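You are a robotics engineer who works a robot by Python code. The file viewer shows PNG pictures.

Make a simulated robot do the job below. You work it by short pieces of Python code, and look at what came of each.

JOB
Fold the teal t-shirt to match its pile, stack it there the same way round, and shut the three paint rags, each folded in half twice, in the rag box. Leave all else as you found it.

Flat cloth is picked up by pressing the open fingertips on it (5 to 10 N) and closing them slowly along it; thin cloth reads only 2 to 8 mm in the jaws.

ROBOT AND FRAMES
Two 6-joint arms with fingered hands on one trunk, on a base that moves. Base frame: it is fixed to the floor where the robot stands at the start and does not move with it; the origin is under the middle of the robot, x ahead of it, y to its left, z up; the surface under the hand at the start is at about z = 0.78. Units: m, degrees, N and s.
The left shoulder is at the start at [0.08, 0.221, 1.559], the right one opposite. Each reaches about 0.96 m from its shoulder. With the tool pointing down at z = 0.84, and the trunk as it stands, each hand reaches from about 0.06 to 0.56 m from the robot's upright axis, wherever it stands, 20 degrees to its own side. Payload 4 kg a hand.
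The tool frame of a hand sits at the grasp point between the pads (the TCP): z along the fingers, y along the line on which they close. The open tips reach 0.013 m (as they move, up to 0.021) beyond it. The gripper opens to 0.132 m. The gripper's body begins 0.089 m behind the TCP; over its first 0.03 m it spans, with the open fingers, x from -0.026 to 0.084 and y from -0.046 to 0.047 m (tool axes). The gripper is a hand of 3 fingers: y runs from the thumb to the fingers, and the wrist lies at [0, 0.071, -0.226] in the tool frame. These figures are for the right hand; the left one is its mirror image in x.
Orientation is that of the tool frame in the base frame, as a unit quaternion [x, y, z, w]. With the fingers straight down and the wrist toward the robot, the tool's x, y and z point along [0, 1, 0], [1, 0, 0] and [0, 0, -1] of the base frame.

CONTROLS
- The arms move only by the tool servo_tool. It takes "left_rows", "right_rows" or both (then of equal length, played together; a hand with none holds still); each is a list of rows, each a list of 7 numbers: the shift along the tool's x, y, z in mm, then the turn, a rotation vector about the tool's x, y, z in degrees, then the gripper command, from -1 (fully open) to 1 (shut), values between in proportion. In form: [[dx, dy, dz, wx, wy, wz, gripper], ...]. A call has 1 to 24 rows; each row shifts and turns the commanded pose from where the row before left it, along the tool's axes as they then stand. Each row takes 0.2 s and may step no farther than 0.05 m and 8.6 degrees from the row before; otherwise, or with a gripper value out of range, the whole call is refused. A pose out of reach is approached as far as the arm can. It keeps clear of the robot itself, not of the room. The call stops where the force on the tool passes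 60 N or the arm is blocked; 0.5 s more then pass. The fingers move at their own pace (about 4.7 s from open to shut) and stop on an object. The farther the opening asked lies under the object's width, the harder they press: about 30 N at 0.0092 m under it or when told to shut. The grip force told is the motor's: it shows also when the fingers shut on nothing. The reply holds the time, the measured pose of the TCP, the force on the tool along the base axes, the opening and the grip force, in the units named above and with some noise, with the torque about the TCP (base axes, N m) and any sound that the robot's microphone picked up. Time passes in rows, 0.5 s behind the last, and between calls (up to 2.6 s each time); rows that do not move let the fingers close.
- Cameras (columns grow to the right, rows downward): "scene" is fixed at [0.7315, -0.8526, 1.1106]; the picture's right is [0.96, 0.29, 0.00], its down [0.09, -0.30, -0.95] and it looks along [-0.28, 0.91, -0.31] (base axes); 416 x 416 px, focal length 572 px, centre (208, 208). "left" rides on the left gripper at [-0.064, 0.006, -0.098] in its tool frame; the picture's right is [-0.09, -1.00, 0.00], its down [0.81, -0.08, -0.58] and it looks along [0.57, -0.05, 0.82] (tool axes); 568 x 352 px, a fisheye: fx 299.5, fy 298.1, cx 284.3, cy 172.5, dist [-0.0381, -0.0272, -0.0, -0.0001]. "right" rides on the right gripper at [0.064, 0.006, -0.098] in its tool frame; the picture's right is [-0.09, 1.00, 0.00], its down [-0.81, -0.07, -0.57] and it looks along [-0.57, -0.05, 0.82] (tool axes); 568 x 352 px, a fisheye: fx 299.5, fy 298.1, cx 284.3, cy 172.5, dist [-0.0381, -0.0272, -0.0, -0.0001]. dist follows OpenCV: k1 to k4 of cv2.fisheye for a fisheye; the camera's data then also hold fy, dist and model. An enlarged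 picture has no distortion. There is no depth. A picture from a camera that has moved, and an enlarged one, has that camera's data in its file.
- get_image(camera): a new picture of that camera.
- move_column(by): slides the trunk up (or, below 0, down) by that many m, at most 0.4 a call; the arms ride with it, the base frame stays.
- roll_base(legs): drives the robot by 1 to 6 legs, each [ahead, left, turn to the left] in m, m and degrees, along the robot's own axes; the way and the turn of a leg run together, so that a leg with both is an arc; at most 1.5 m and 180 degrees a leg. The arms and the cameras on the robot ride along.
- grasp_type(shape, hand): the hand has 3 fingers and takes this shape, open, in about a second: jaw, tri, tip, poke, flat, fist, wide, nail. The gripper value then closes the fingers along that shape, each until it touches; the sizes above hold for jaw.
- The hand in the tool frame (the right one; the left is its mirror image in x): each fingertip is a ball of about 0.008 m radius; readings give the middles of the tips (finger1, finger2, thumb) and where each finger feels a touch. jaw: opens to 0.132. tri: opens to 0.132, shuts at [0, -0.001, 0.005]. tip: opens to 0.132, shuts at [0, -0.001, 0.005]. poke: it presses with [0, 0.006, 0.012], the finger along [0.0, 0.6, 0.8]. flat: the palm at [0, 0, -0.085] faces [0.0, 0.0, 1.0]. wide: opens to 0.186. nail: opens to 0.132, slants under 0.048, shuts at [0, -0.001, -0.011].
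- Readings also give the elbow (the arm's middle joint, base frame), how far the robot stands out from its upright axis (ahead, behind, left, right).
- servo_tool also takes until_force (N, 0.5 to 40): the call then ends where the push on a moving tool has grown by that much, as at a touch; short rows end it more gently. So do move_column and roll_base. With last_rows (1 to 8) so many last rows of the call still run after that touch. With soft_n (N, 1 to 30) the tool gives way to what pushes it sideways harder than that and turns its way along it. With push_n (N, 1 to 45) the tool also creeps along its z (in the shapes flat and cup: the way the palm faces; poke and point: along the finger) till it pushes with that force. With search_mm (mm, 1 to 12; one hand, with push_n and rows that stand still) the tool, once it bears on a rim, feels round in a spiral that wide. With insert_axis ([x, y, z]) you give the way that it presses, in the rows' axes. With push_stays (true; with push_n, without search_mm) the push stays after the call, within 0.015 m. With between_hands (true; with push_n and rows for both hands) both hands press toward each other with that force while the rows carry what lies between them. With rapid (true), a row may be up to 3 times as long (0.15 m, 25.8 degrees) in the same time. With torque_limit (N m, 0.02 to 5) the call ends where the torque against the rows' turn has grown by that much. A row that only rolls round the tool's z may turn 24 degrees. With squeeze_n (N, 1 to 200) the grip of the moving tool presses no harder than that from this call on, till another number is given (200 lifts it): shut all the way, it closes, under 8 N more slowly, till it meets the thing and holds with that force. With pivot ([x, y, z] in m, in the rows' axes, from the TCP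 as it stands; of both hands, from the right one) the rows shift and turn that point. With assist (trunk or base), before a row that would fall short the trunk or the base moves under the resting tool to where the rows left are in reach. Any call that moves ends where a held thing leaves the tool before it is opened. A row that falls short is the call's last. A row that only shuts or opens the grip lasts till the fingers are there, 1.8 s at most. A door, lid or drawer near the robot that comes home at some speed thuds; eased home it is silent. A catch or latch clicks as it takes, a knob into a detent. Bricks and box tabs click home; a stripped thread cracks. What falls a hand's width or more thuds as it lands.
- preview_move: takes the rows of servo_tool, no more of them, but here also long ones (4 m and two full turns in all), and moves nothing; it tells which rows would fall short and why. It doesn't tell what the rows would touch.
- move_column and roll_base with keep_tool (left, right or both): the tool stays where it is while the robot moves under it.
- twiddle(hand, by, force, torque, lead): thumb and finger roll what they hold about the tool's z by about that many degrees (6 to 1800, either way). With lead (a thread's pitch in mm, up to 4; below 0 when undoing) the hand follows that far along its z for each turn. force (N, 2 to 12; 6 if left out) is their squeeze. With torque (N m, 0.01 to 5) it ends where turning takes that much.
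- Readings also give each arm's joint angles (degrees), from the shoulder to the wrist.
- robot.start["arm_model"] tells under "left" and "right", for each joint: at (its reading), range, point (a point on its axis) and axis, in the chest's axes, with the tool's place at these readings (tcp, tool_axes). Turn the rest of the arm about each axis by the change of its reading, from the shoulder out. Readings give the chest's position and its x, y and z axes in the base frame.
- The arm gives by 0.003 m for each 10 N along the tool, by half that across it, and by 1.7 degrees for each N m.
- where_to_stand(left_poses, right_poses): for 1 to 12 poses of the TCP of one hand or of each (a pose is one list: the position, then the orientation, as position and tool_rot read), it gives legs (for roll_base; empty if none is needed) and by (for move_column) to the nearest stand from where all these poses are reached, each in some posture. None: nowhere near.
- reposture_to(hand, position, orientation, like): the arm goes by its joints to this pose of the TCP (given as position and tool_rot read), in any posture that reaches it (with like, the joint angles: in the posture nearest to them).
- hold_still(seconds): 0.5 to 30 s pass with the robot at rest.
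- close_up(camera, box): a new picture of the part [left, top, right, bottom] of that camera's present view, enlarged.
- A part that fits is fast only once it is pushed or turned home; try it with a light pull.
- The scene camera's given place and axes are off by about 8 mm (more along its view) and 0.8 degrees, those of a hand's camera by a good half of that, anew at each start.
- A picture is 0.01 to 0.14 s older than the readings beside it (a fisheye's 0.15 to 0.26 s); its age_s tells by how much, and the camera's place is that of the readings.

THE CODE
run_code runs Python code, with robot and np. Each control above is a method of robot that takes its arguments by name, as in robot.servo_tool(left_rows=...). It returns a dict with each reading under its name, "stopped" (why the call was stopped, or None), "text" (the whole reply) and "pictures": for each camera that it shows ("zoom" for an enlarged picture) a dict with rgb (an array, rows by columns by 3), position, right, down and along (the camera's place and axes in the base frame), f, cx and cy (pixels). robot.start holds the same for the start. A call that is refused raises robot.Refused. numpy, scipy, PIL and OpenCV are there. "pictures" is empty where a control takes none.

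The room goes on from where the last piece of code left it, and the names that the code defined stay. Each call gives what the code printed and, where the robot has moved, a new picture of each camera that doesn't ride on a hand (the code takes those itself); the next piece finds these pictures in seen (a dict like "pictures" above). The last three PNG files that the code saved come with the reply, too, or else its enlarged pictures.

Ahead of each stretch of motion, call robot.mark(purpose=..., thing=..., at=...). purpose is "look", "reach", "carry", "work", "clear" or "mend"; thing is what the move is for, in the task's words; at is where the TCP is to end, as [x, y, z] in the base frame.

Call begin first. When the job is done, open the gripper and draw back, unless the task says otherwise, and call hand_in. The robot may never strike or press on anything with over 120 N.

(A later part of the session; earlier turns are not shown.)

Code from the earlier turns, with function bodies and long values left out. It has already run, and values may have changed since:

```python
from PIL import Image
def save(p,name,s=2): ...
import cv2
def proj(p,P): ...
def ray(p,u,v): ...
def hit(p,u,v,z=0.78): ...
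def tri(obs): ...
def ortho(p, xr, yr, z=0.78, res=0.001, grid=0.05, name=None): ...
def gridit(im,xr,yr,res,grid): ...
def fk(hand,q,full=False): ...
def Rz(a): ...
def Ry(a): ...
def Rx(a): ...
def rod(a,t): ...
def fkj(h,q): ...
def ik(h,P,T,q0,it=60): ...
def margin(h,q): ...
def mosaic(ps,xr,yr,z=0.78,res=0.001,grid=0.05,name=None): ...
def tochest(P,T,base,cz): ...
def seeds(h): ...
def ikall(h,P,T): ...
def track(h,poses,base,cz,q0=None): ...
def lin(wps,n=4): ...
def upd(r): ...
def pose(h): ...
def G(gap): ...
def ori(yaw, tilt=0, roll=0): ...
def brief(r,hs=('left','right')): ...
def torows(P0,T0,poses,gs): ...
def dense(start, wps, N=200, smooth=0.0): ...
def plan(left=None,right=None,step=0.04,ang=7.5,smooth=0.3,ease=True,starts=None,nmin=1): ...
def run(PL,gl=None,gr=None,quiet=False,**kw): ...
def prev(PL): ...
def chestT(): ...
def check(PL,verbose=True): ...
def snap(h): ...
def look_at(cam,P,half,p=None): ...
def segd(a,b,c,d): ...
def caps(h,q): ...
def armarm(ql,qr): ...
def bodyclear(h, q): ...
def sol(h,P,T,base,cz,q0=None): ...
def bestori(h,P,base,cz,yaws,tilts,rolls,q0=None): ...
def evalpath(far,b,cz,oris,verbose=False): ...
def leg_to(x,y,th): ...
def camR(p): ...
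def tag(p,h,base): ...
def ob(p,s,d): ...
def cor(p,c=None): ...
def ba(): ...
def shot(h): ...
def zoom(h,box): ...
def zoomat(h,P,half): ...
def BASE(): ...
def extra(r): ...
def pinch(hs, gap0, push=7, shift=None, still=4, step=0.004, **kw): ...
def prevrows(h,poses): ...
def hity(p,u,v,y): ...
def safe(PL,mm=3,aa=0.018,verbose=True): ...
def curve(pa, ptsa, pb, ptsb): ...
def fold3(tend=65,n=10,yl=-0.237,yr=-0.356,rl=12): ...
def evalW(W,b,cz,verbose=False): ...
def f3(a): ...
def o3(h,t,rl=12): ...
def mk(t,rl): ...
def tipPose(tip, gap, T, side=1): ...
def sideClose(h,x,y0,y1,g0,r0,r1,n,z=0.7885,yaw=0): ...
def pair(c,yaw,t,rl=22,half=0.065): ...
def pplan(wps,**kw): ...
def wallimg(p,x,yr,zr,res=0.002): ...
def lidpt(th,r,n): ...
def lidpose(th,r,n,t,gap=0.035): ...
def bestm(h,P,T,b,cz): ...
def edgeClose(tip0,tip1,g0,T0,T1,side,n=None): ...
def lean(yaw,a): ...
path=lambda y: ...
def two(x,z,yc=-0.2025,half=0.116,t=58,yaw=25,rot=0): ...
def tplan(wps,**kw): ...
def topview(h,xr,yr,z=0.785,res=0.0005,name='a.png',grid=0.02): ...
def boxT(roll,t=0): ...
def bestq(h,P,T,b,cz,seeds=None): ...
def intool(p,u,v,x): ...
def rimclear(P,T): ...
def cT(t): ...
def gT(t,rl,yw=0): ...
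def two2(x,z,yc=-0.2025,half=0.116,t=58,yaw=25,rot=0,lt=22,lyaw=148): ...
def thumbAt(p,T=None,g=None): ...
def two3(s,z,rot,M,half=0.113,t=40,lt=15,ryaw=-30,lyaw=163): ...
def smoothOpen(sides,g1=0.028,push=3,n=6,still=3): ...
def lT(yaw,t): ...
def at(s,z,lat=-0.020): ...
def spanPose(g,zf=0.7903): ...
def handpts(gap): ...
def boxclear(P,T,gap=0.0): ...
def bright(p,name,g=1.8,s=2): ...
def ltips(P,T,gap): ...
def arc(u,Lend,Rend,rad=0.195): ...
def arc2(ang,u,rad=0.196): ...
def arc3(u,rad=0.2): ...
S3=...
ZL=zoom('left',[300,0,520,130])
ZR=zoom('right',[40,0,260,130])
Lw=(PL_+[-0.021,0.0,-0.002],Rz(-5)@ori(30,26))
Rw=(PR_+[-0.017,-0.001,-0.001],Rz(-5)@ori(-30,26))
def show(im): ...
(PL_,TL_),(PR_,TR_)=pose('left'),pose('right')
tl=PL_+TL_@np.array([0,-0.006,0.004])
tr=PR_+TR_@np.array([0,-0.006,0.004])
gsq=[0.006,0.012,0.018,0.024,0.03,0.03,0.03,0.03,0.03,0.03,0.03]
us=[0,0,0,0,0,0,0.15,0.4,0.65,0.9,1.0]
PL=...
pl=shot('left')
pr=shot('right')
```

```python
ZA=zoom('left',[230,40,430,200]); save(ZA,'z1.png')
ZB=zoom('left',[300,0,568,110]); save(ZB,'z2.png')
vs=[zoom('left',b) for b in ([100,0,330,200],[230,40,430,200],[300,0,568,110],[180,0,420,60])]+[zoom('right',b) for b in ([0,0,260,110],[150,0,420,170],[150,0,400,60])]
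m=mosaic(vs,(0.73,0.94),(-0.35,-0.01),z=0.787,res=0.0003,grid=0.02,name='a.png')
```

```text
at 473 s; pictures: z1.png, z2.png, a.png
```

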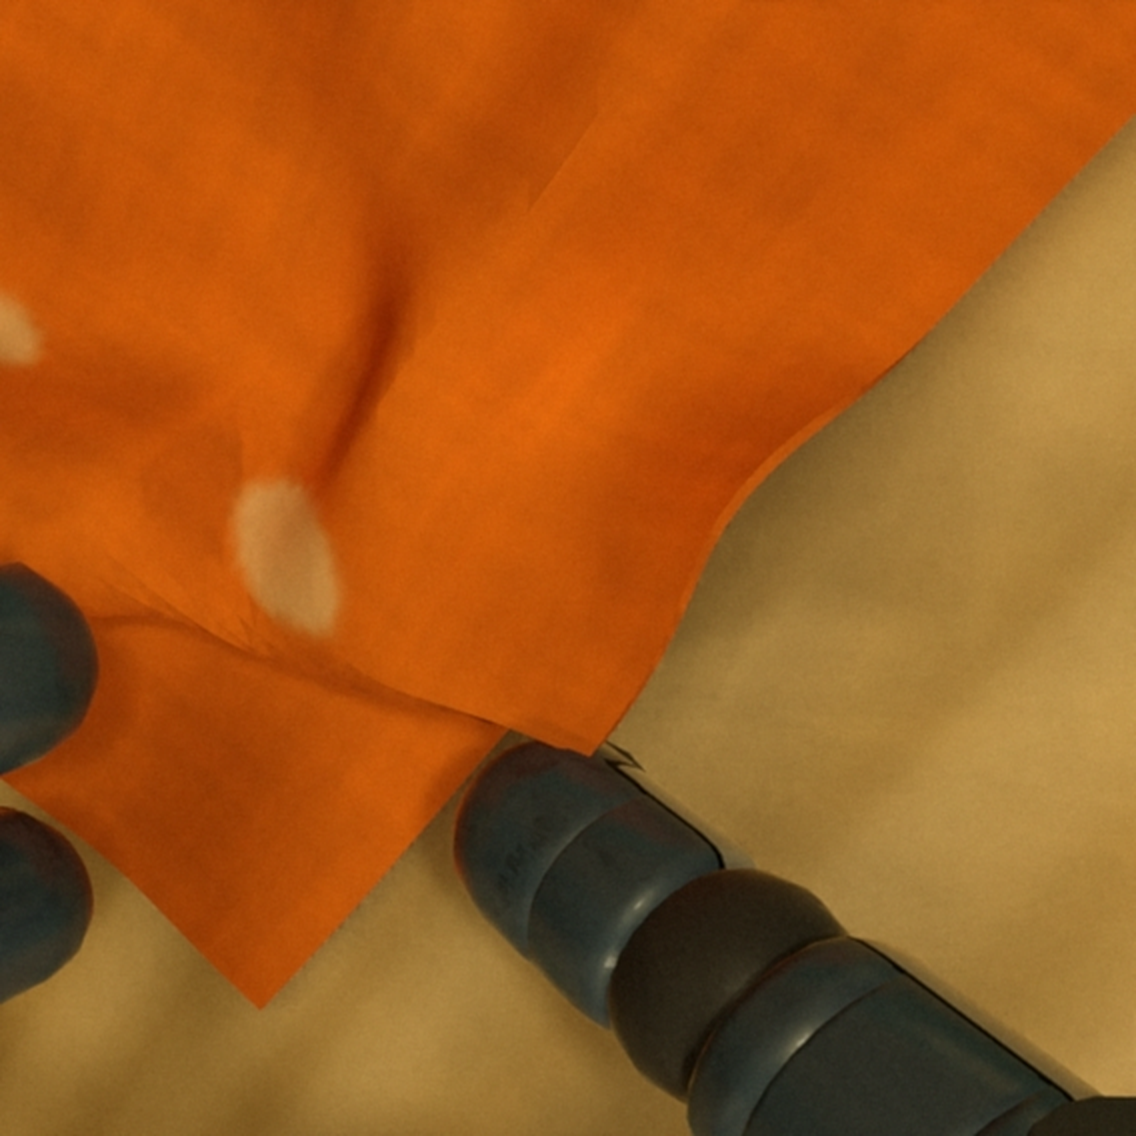

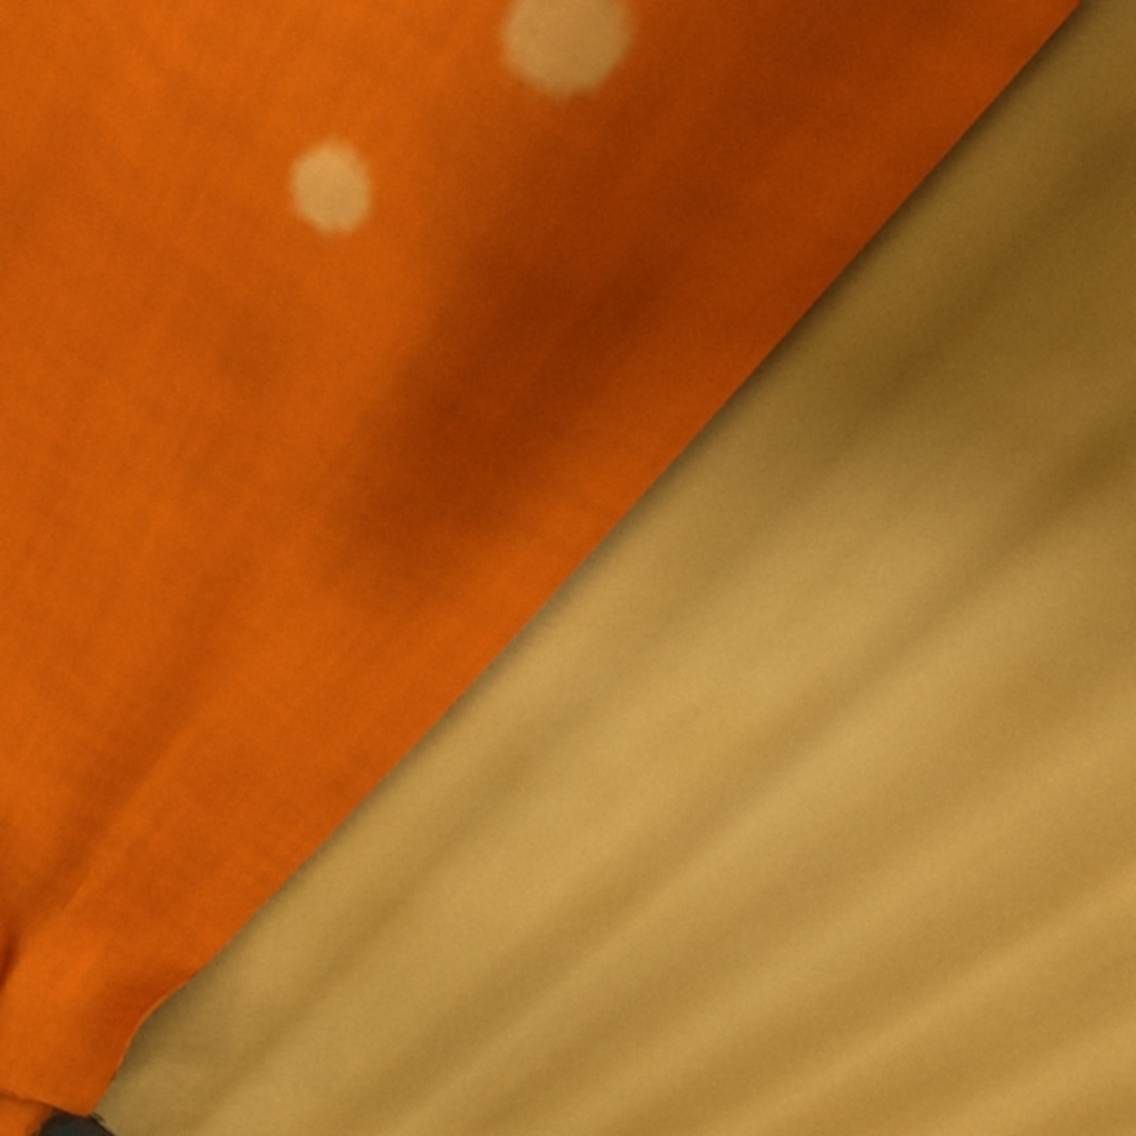

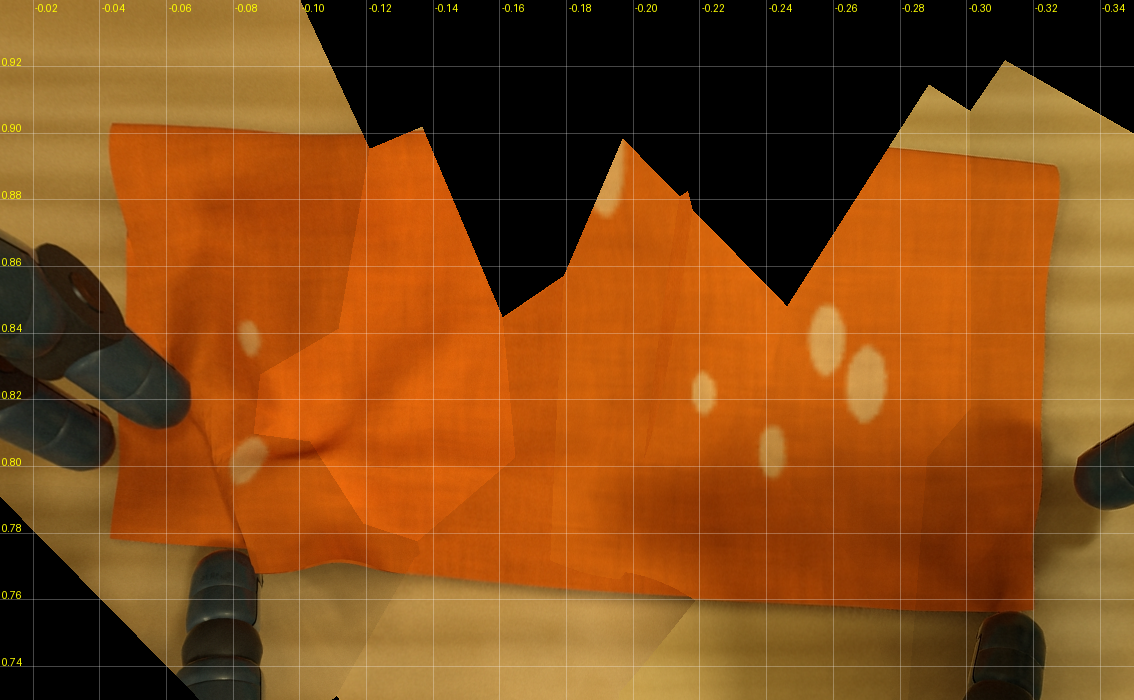

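```python
PR_,TR_=pose('right')
W=[(PR_+[-0.005,-0.003,0.035],TR_),(np.array([0.80,-0.265,0.865]),ori(-93,8,8))]
PL,sv=plan(right=W,step=0.02,ang=7,smooth=0.3)
if safe(PL):
    robot.mark(purpose='reach',thing='orange paint rag',at=[0.80,-0.265,0.865])
    run(PL,gr=G(0.04))
    pr=shot('right'); save(pr,'r0.png')
    ZC=zoomat('right',[0.79,-0.09,0.80],60); save(ZC,'z1.png')
    S3=zoom('scene',[346,215,416,305]); save(S3,'z2.png')
```

```text
right rows 12 min margin 17 bad [] end q [ -8.  18.   0.  73.  47. -77.  94.]
arm-arm min 0.113 at 10
t=475.6 stopped=None
  right p=[0.7992, -0.2653, 0.8649] F=[-0.5, -1.2, 0.5] gap=0.0391 gf=0.1 q=[-8.5, 17.2, 0.0, 74.7, 46.9, -76.9, 94.1]
at 476 s; pictures: scene, r0.png, z1.png, z2.png
```

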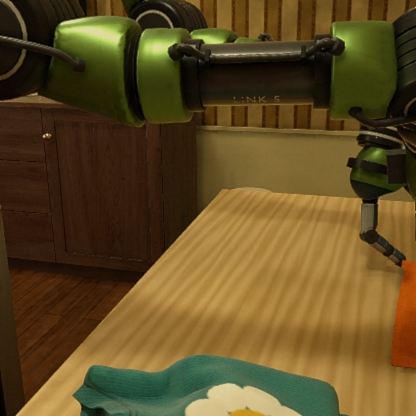

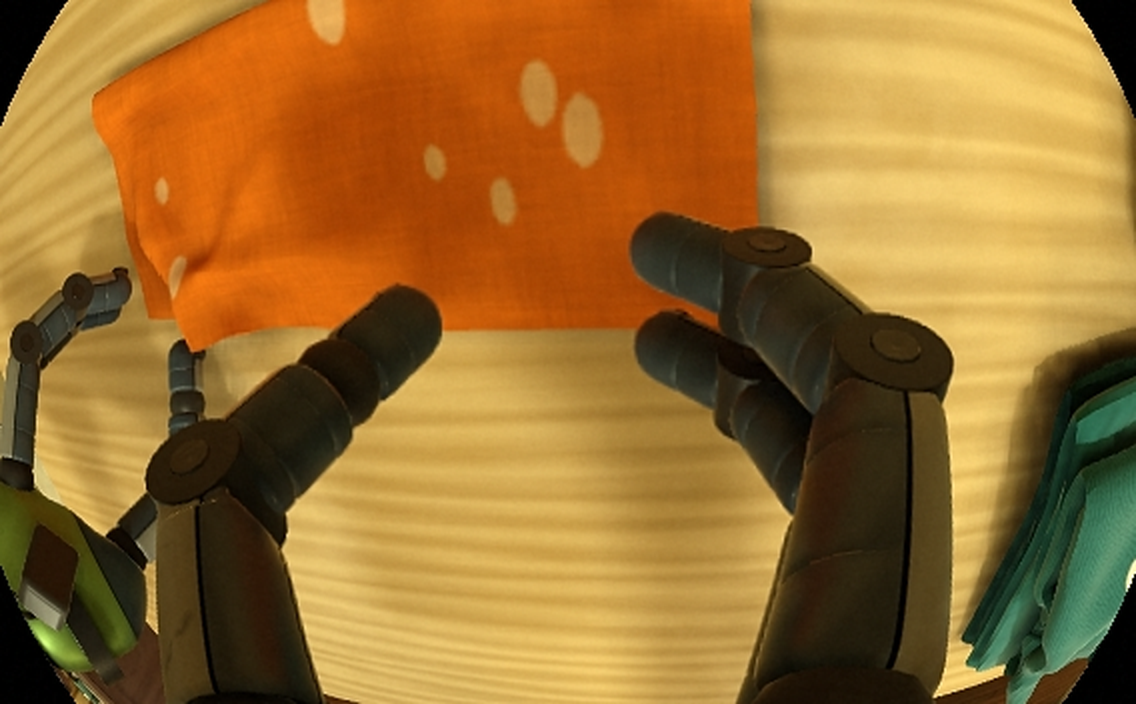

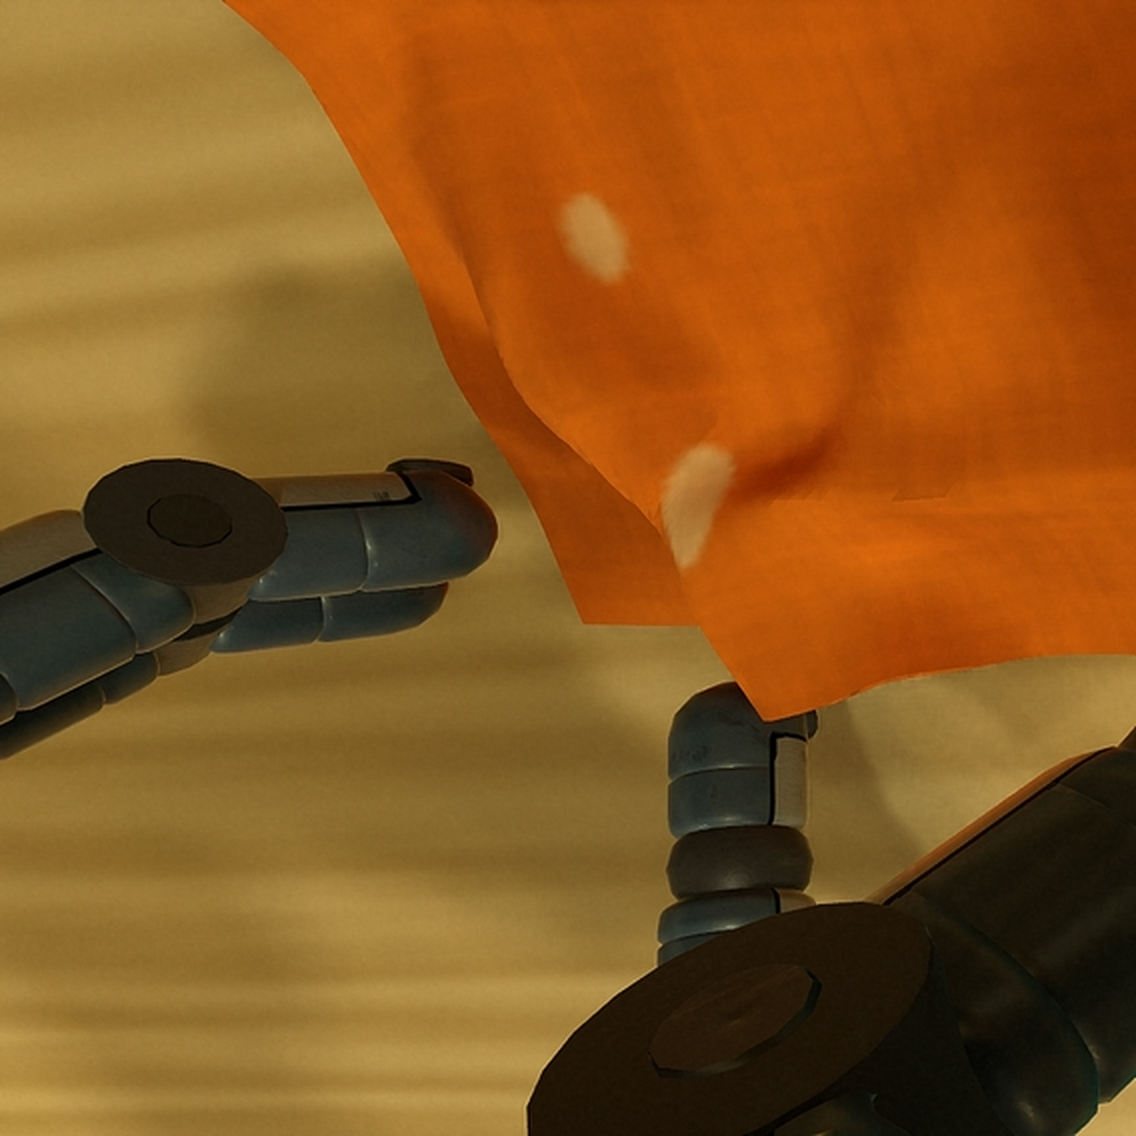

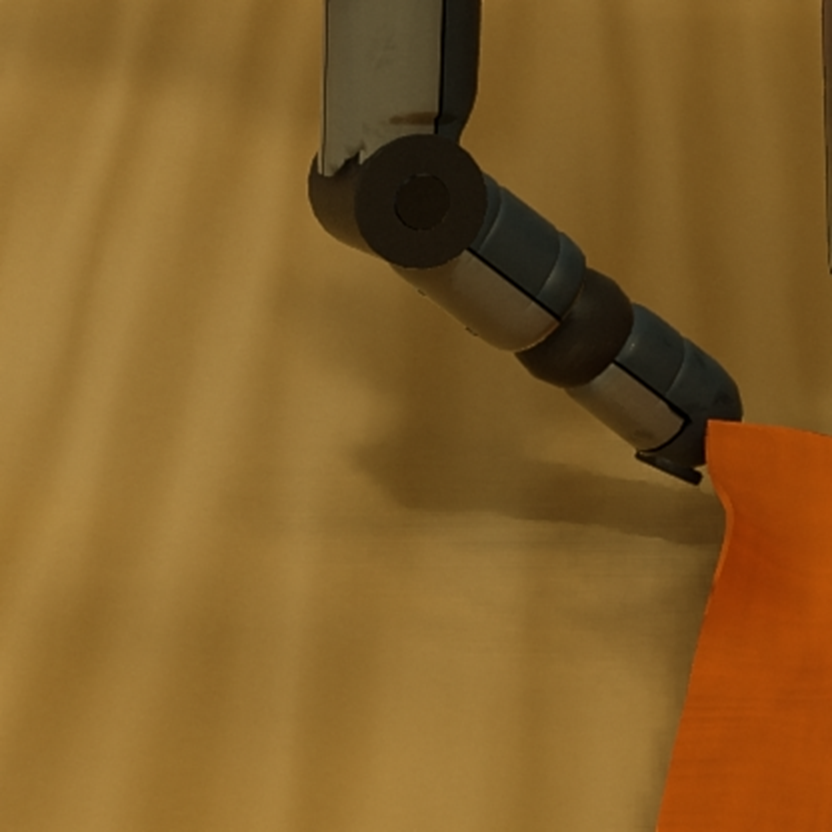

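```python
vs=[zoom('right',b) for b in ([40,20,160,190],[120,0,260,180],[220,0,390,180])]
def enh(a):
    a=a.astype(float); g=a[...,0]*0.6+a[...,1]*0.4; bl=cv2.GaussianBlur(g,(0,0),25); h=(cv2.GaussianBlur(g,(0,0),1.2)-bl)*6+128
    return np.clip(h,0,255).astype(np.uint8)
m=mosaic(vs,(0.74,0.92),(-0.34,-0.03),z=0.785,res=0.00027,grid=0,name='a.png')
Image.fromarray(enh(m)).save('b.png')
Image.fromarray(enh(np.array(Image.open('z1.png')))).save('c.png')
print(tri([(ZA,590/2,756/2),(ZC,765/2,721/2)]),tri([(ZA,262/2,1009/2),(ZC,583/2,624/2)]),tri([(ZA,287/2,557/2),(ZC,697/2,505/2)]))
```

```text
(array([ 0.7698, -0.0907,  0.8035]), [0.00157149895901172, 0.0015714989590116526]) (array([ 0.7806, -0.0381,  0.7815]), [0.002245172898938304, 0.002245172898938457]) (array([ 0.8022, -0.0847,  0.7913]), [0.0014461032640382412, 0.0014461032640380905])
at 476 s; pictures: a.png, b.png, c.png
```

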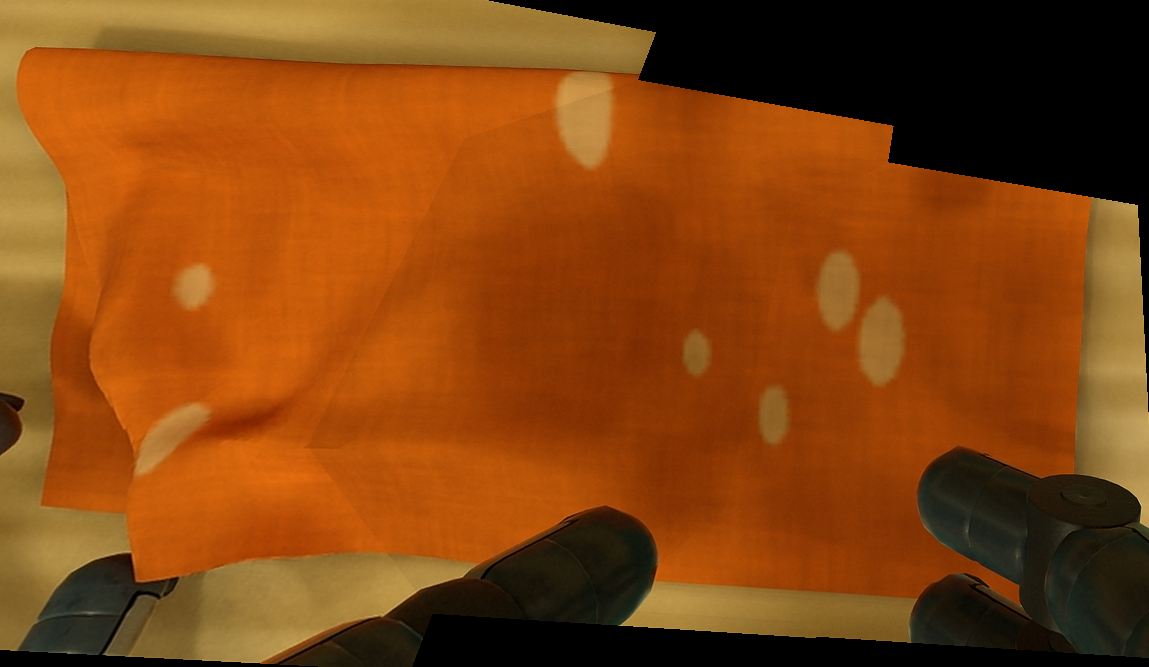

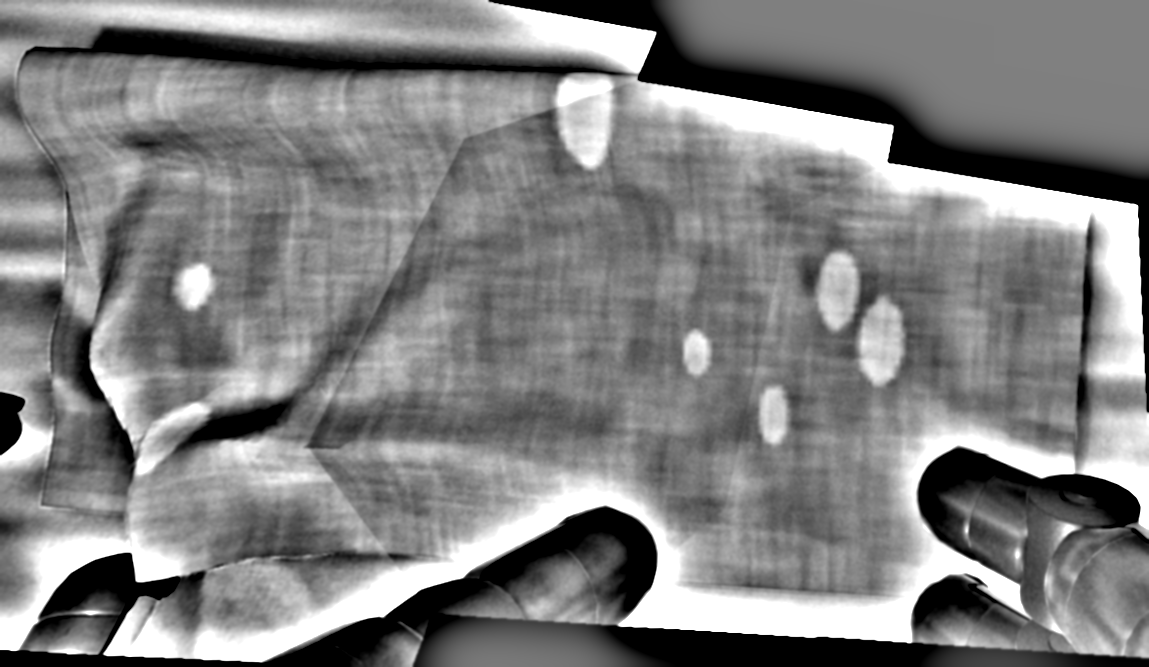

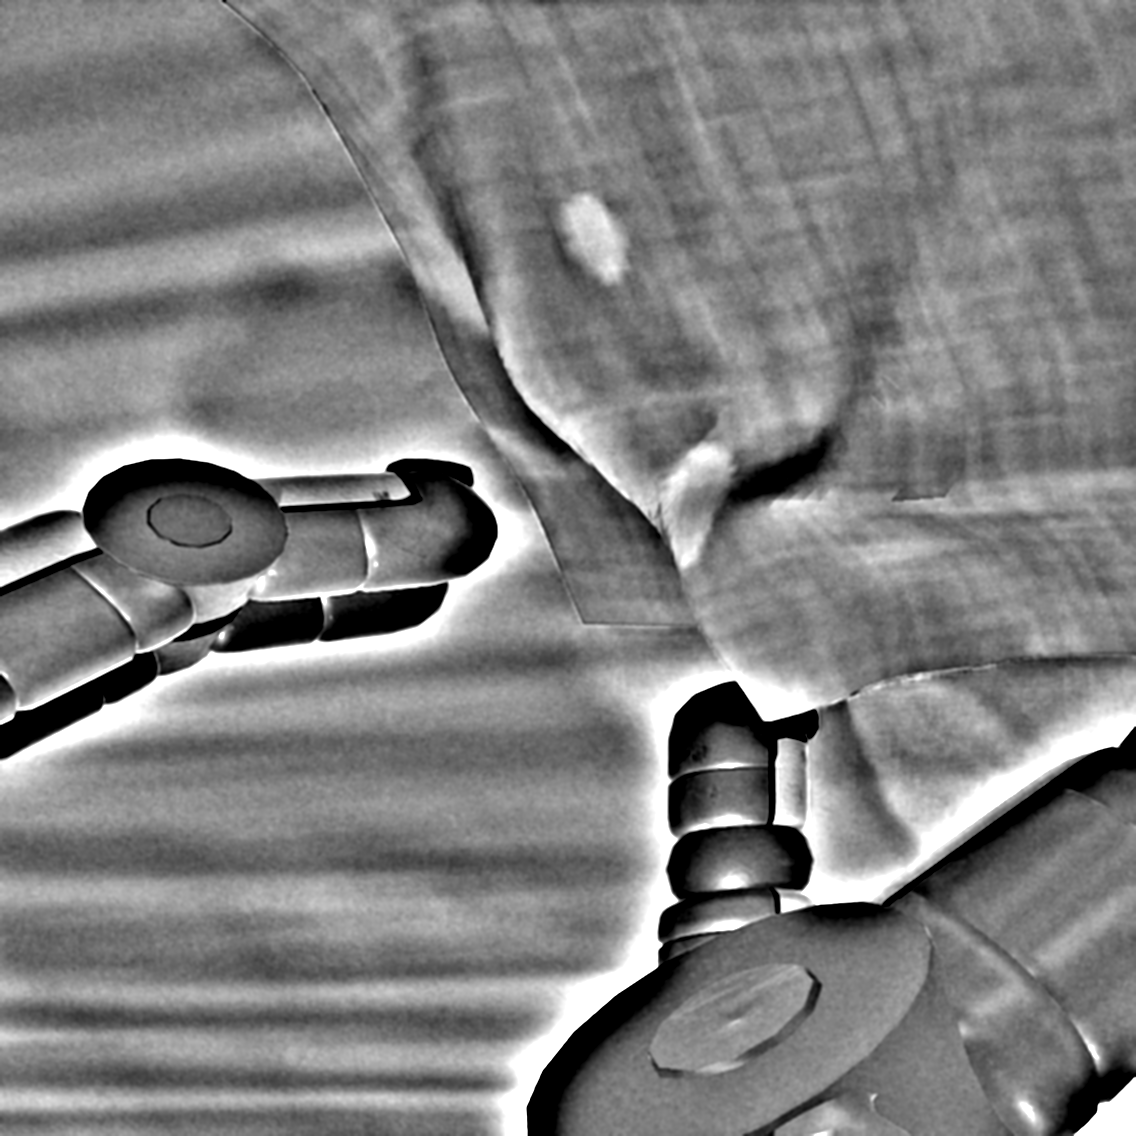

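```python
print('top hem'); curve(S3,[(u/2,v/2) for u,v in [(708,421),(710,460),(727,500),(726,550),(712,600),(695,660),(680,730)]],ZA,[(u/2,v/2) for u,v in [(590,756),(650,680),(690,590),(730,515),(790,445),(880,375),(1000,255),(1135,115)]])
print('left edge'); curve(ZC,[(u/2,v/2) for u,v in [(765,721),(700,628),(660,525),(590,462),(520,390),(485,310)]],ZA,[(u/2,v/2) for u,v in [(590,756),(500,720),(400,690),(300,650),(250,645),(180,610),(100,560),(0,520)]])
ZD=zoomat('left',[0.795,-0.10,0.79],45); Image.fromarray(enh(ZD['rgb'])).resize((1136,1136),Image.LANCZOS).save('b.png')
ZE=zoomat('right',[0.80,-0.10,0.79],32); save(ZE,'z1.png'); Image.fromarray(enh(np.array(Image.open('z1.png')))).save('c.png')
```

```text
top hem
[ 0.7683 -0.133   0.8173] 0.0
[ 0.7695 -0.1241  0.8078] 0.0
[ 0.7718 -0.1181  0.7994] 0.0007
[ 0.7721 -0.1176  0.7915] 0.001
[ 0.7716 -0.1171  0.7833] 0.0004
[ 0.7704 -0.1195  0.7747] 0.0
[ 0.7703 -0.0986  0.7535] 0.0
left edge
[ 0.7715 -0.0907  0.8042] 0.0
[ 0.7869 -0.0848  0.8017] 0.0002
[ 0.8011 -0.0767  0.7927] 0.0001
[ 0.8131 -0.0769  0.7981] 0.0
[ 0.8243 -0.0739  0.7992] 0.0007
[ 0.8323 -0.0673  0.7895] 0.0045
at 476 s; pictures: b.png, z1.png, c.png
```

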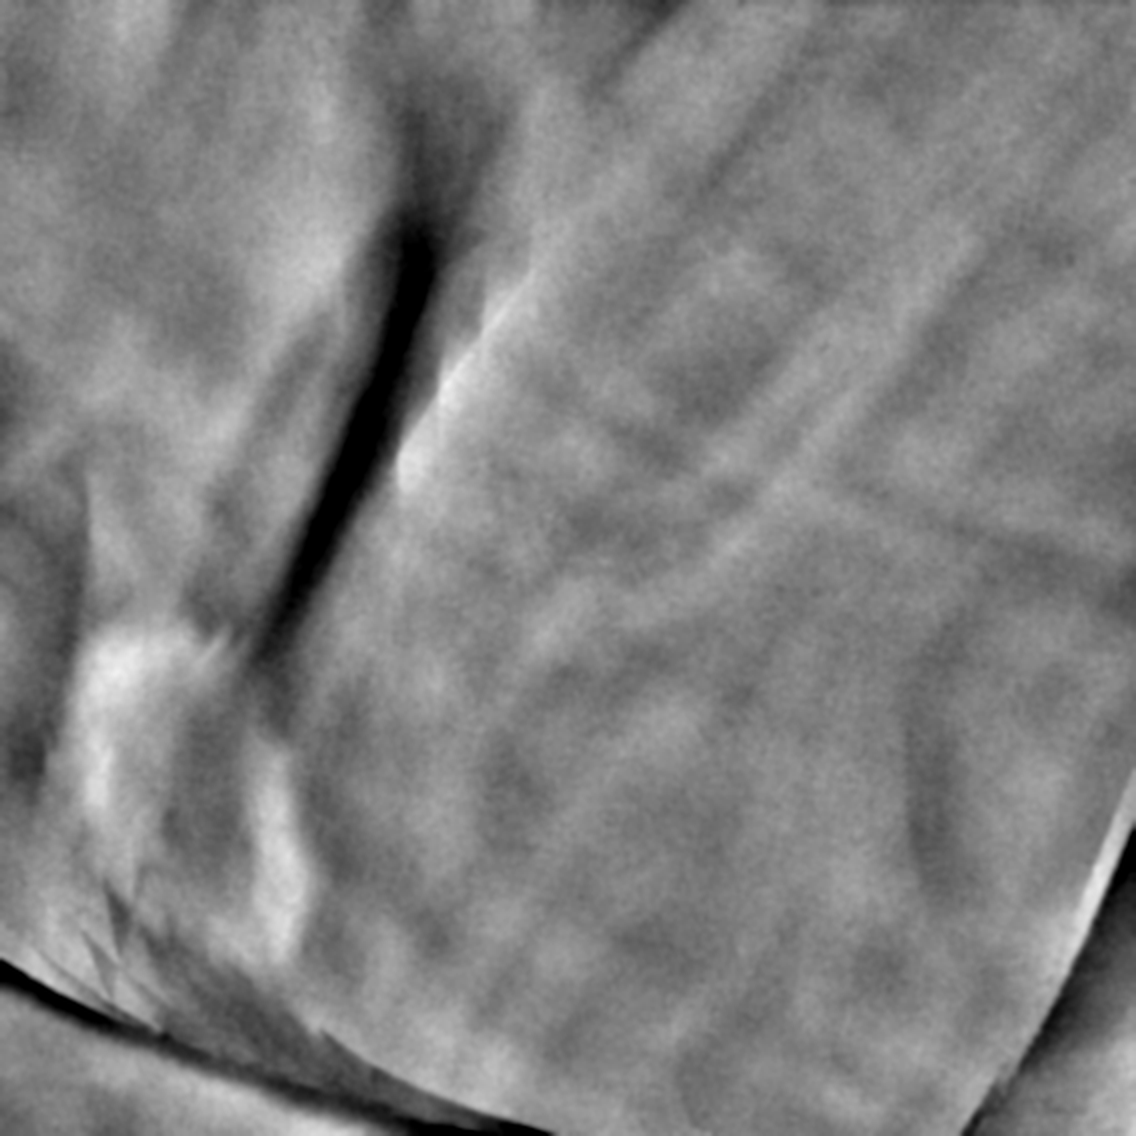

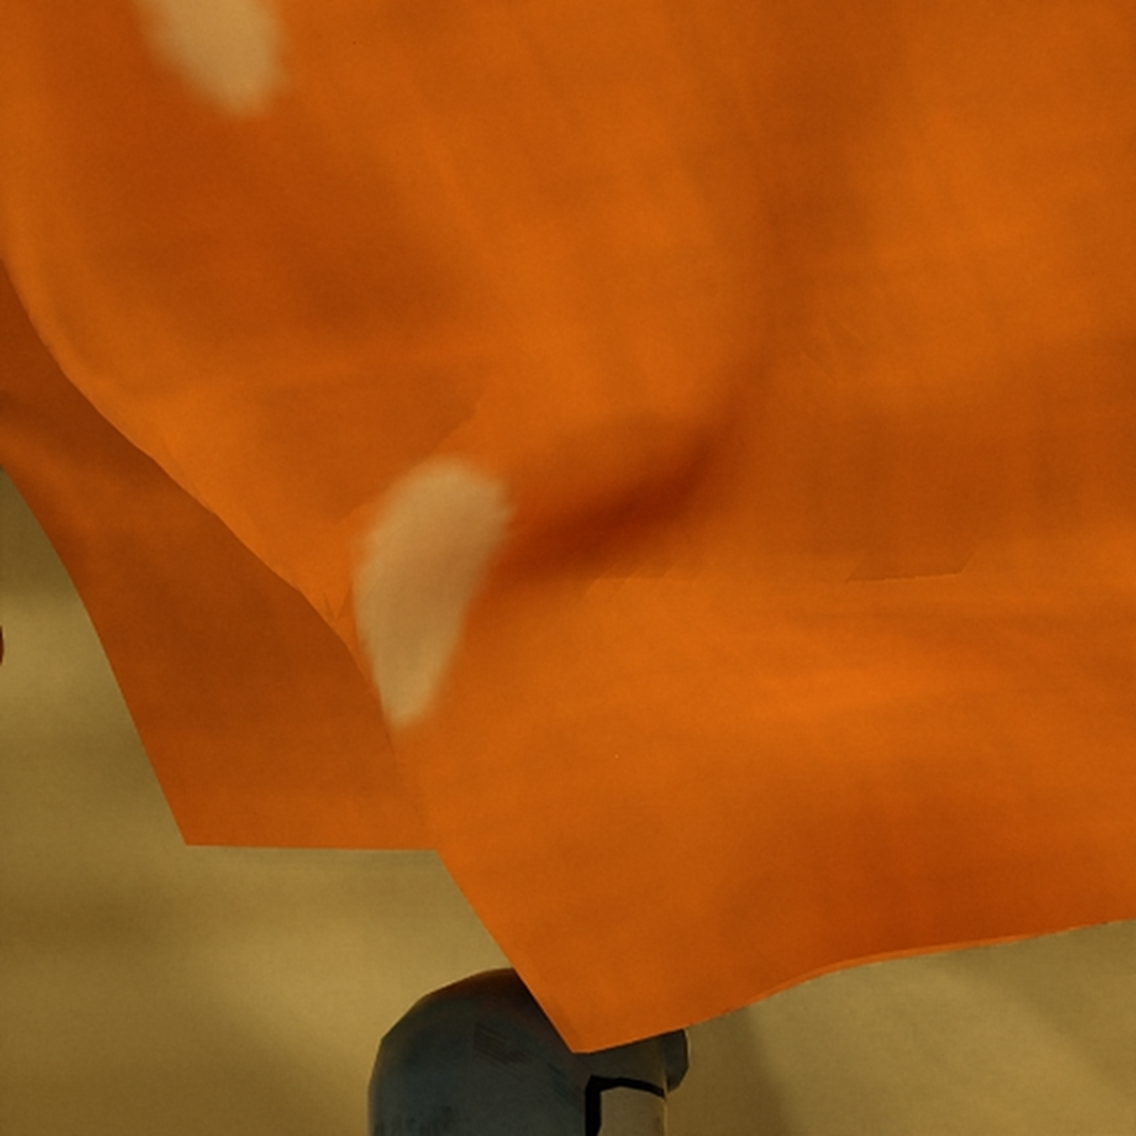

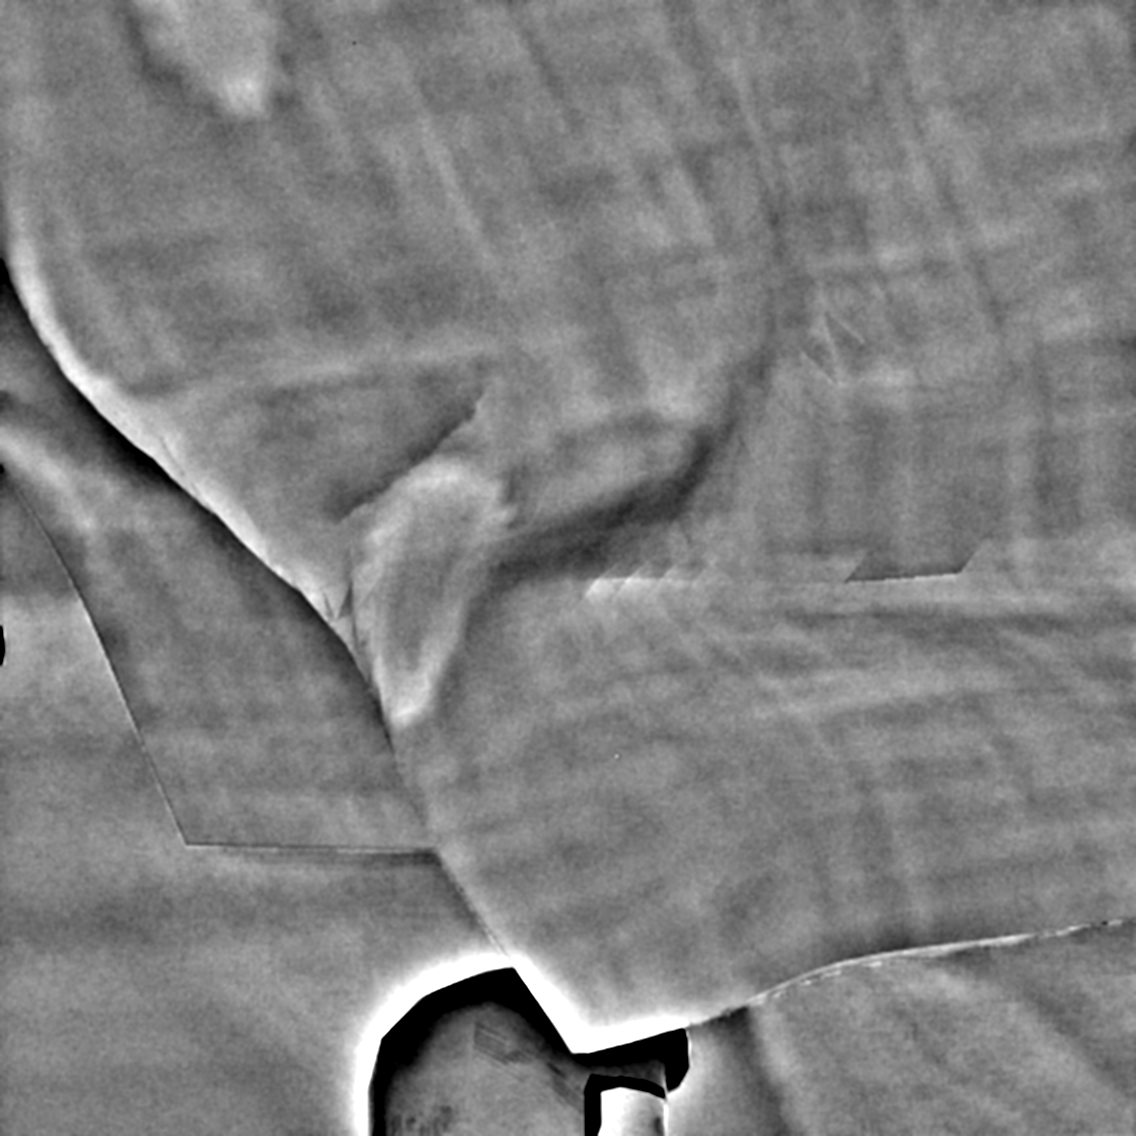

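```python
TH=Rz(-3)@ori(22,40)
W=[tipPose([0.754,-0.092,0.798],0.03,Rz(-4)@ori(27,31),-1),tipPose([0.753,-0.114,0.795],0.03,TH,-1)]
PL,sv=plan(left=W,step=0.008,ang=4,smooth=0.3)
if safe(PL):
    robot.mark(purpose='mend',thing='orange paint rag',at=[float(v) for v in W[-1][0]])
    run(PL,gl=G(0.03))
    pl=shot('left'); save(pl,'l0.png')
    ZC2=zoomat('right',[0.78,-0.11,0.80],45); save(ZC2,'z1.png')
    S3=zoom('scene',[346,215,416,305]); save(S3,'z2.png')
```

```text
left rows 6 min margin 18 bad [] end q [-11.   4.   0.  83.  14. -84.  24.]
arm-arm min 0.089 at 5
t=477.2 stopped=None
  left p=[0.7676, -0.1061, 0.812] F=[1.5, -0.5, 0.1] gap=0.0291 gf=0.1 q=[-11.3, 3.8, 0.0, 84.0, 13.4, -83.5, 24.4]
at 477 s; pictures: scene, l0.png, z1.png, z2.png
```

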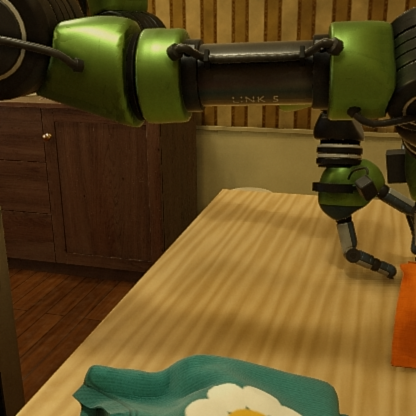

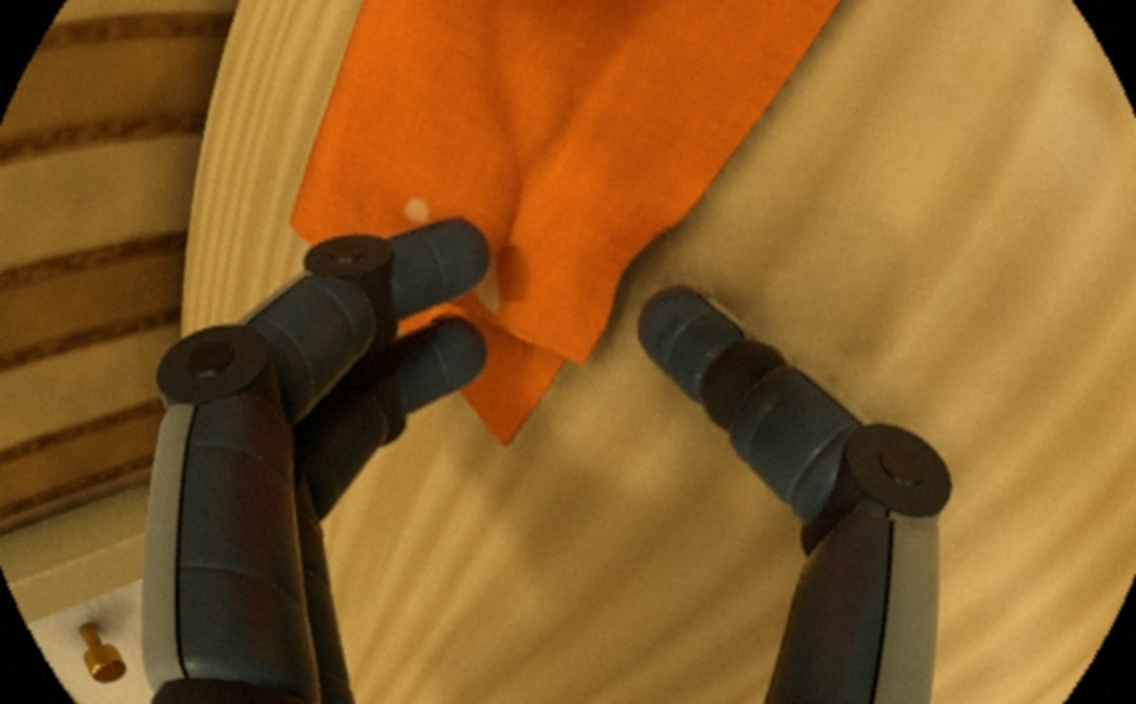

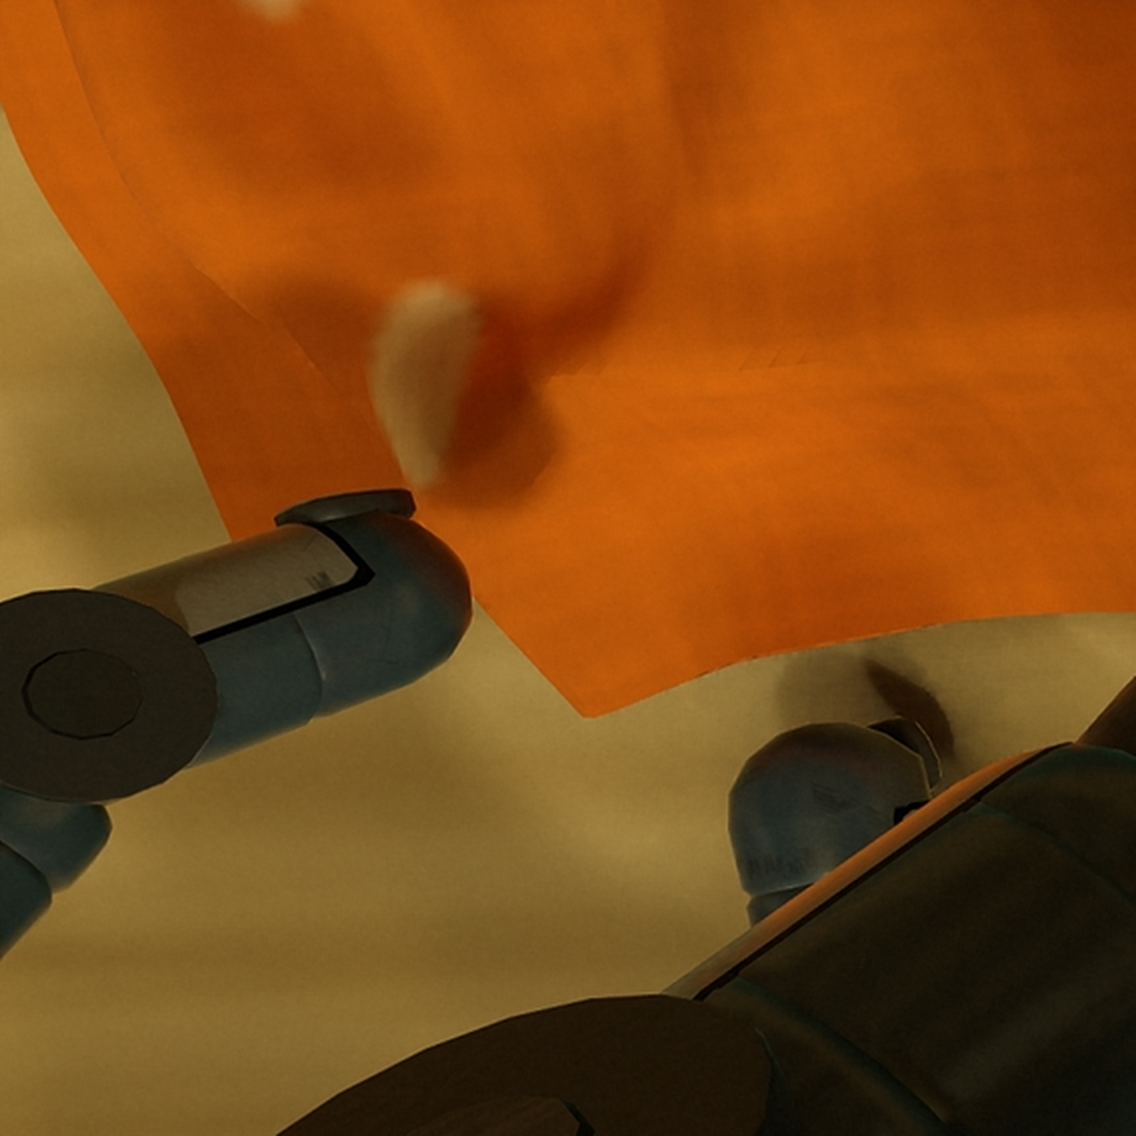

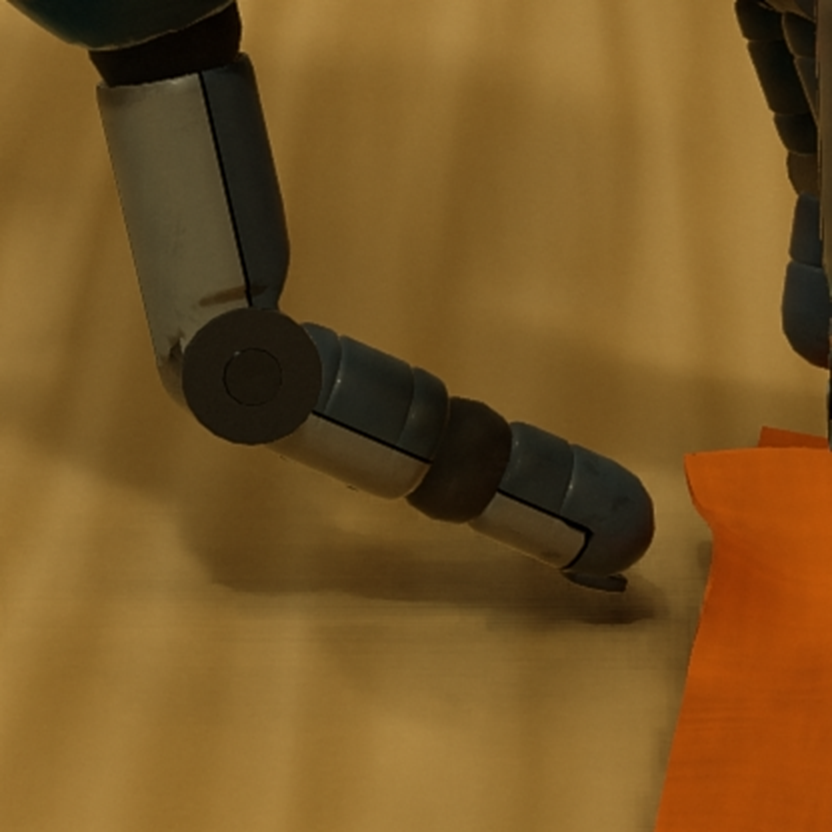

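```python
W=[tipPose(p_,0.03,TH,-1) for p_ in ([0.756,-0.101,0.7935],[0.768,-0.103,0.7935],[0.777,-0.112,0.797],[0.780,-0.116,0.802])]
PL,sv=plan(left=W,step=0.006,ang=4,smooth=0.3)
if safe(PL):
    robot.mark(purpose='mend',thing='orange paint rag',at=[float(v) for v in W[-1][0]])
    run(PL,gl=G(0.03))
    pl=shot('left'); save(pl,'l0.png')
    ZC2=zoomat('right',[0.78,-0.11,0.80],45); save(ZC2,'z1.png')
    S3=zoom('scene',[346,215,416,305]); save(S3,'z2.png')
```

```text
left rows 9 min margin 31 bad [] end q [-11.   9.   0.  79.  14. -84.  24.]
arm-arm min 0.081 at 8
t=479.6 stopped=None
  left p=[0.7938, -0.1082, 0.8183] F=[1.3, -0.1, -0.5] gap=0.0291 gf=0.1 q=[-10.7, 7.8, 0.0, 80.1, 13.5, -83.9, 23.5]
at 480 s; pictures: scene, l0.png, z1.png, z2.png
```

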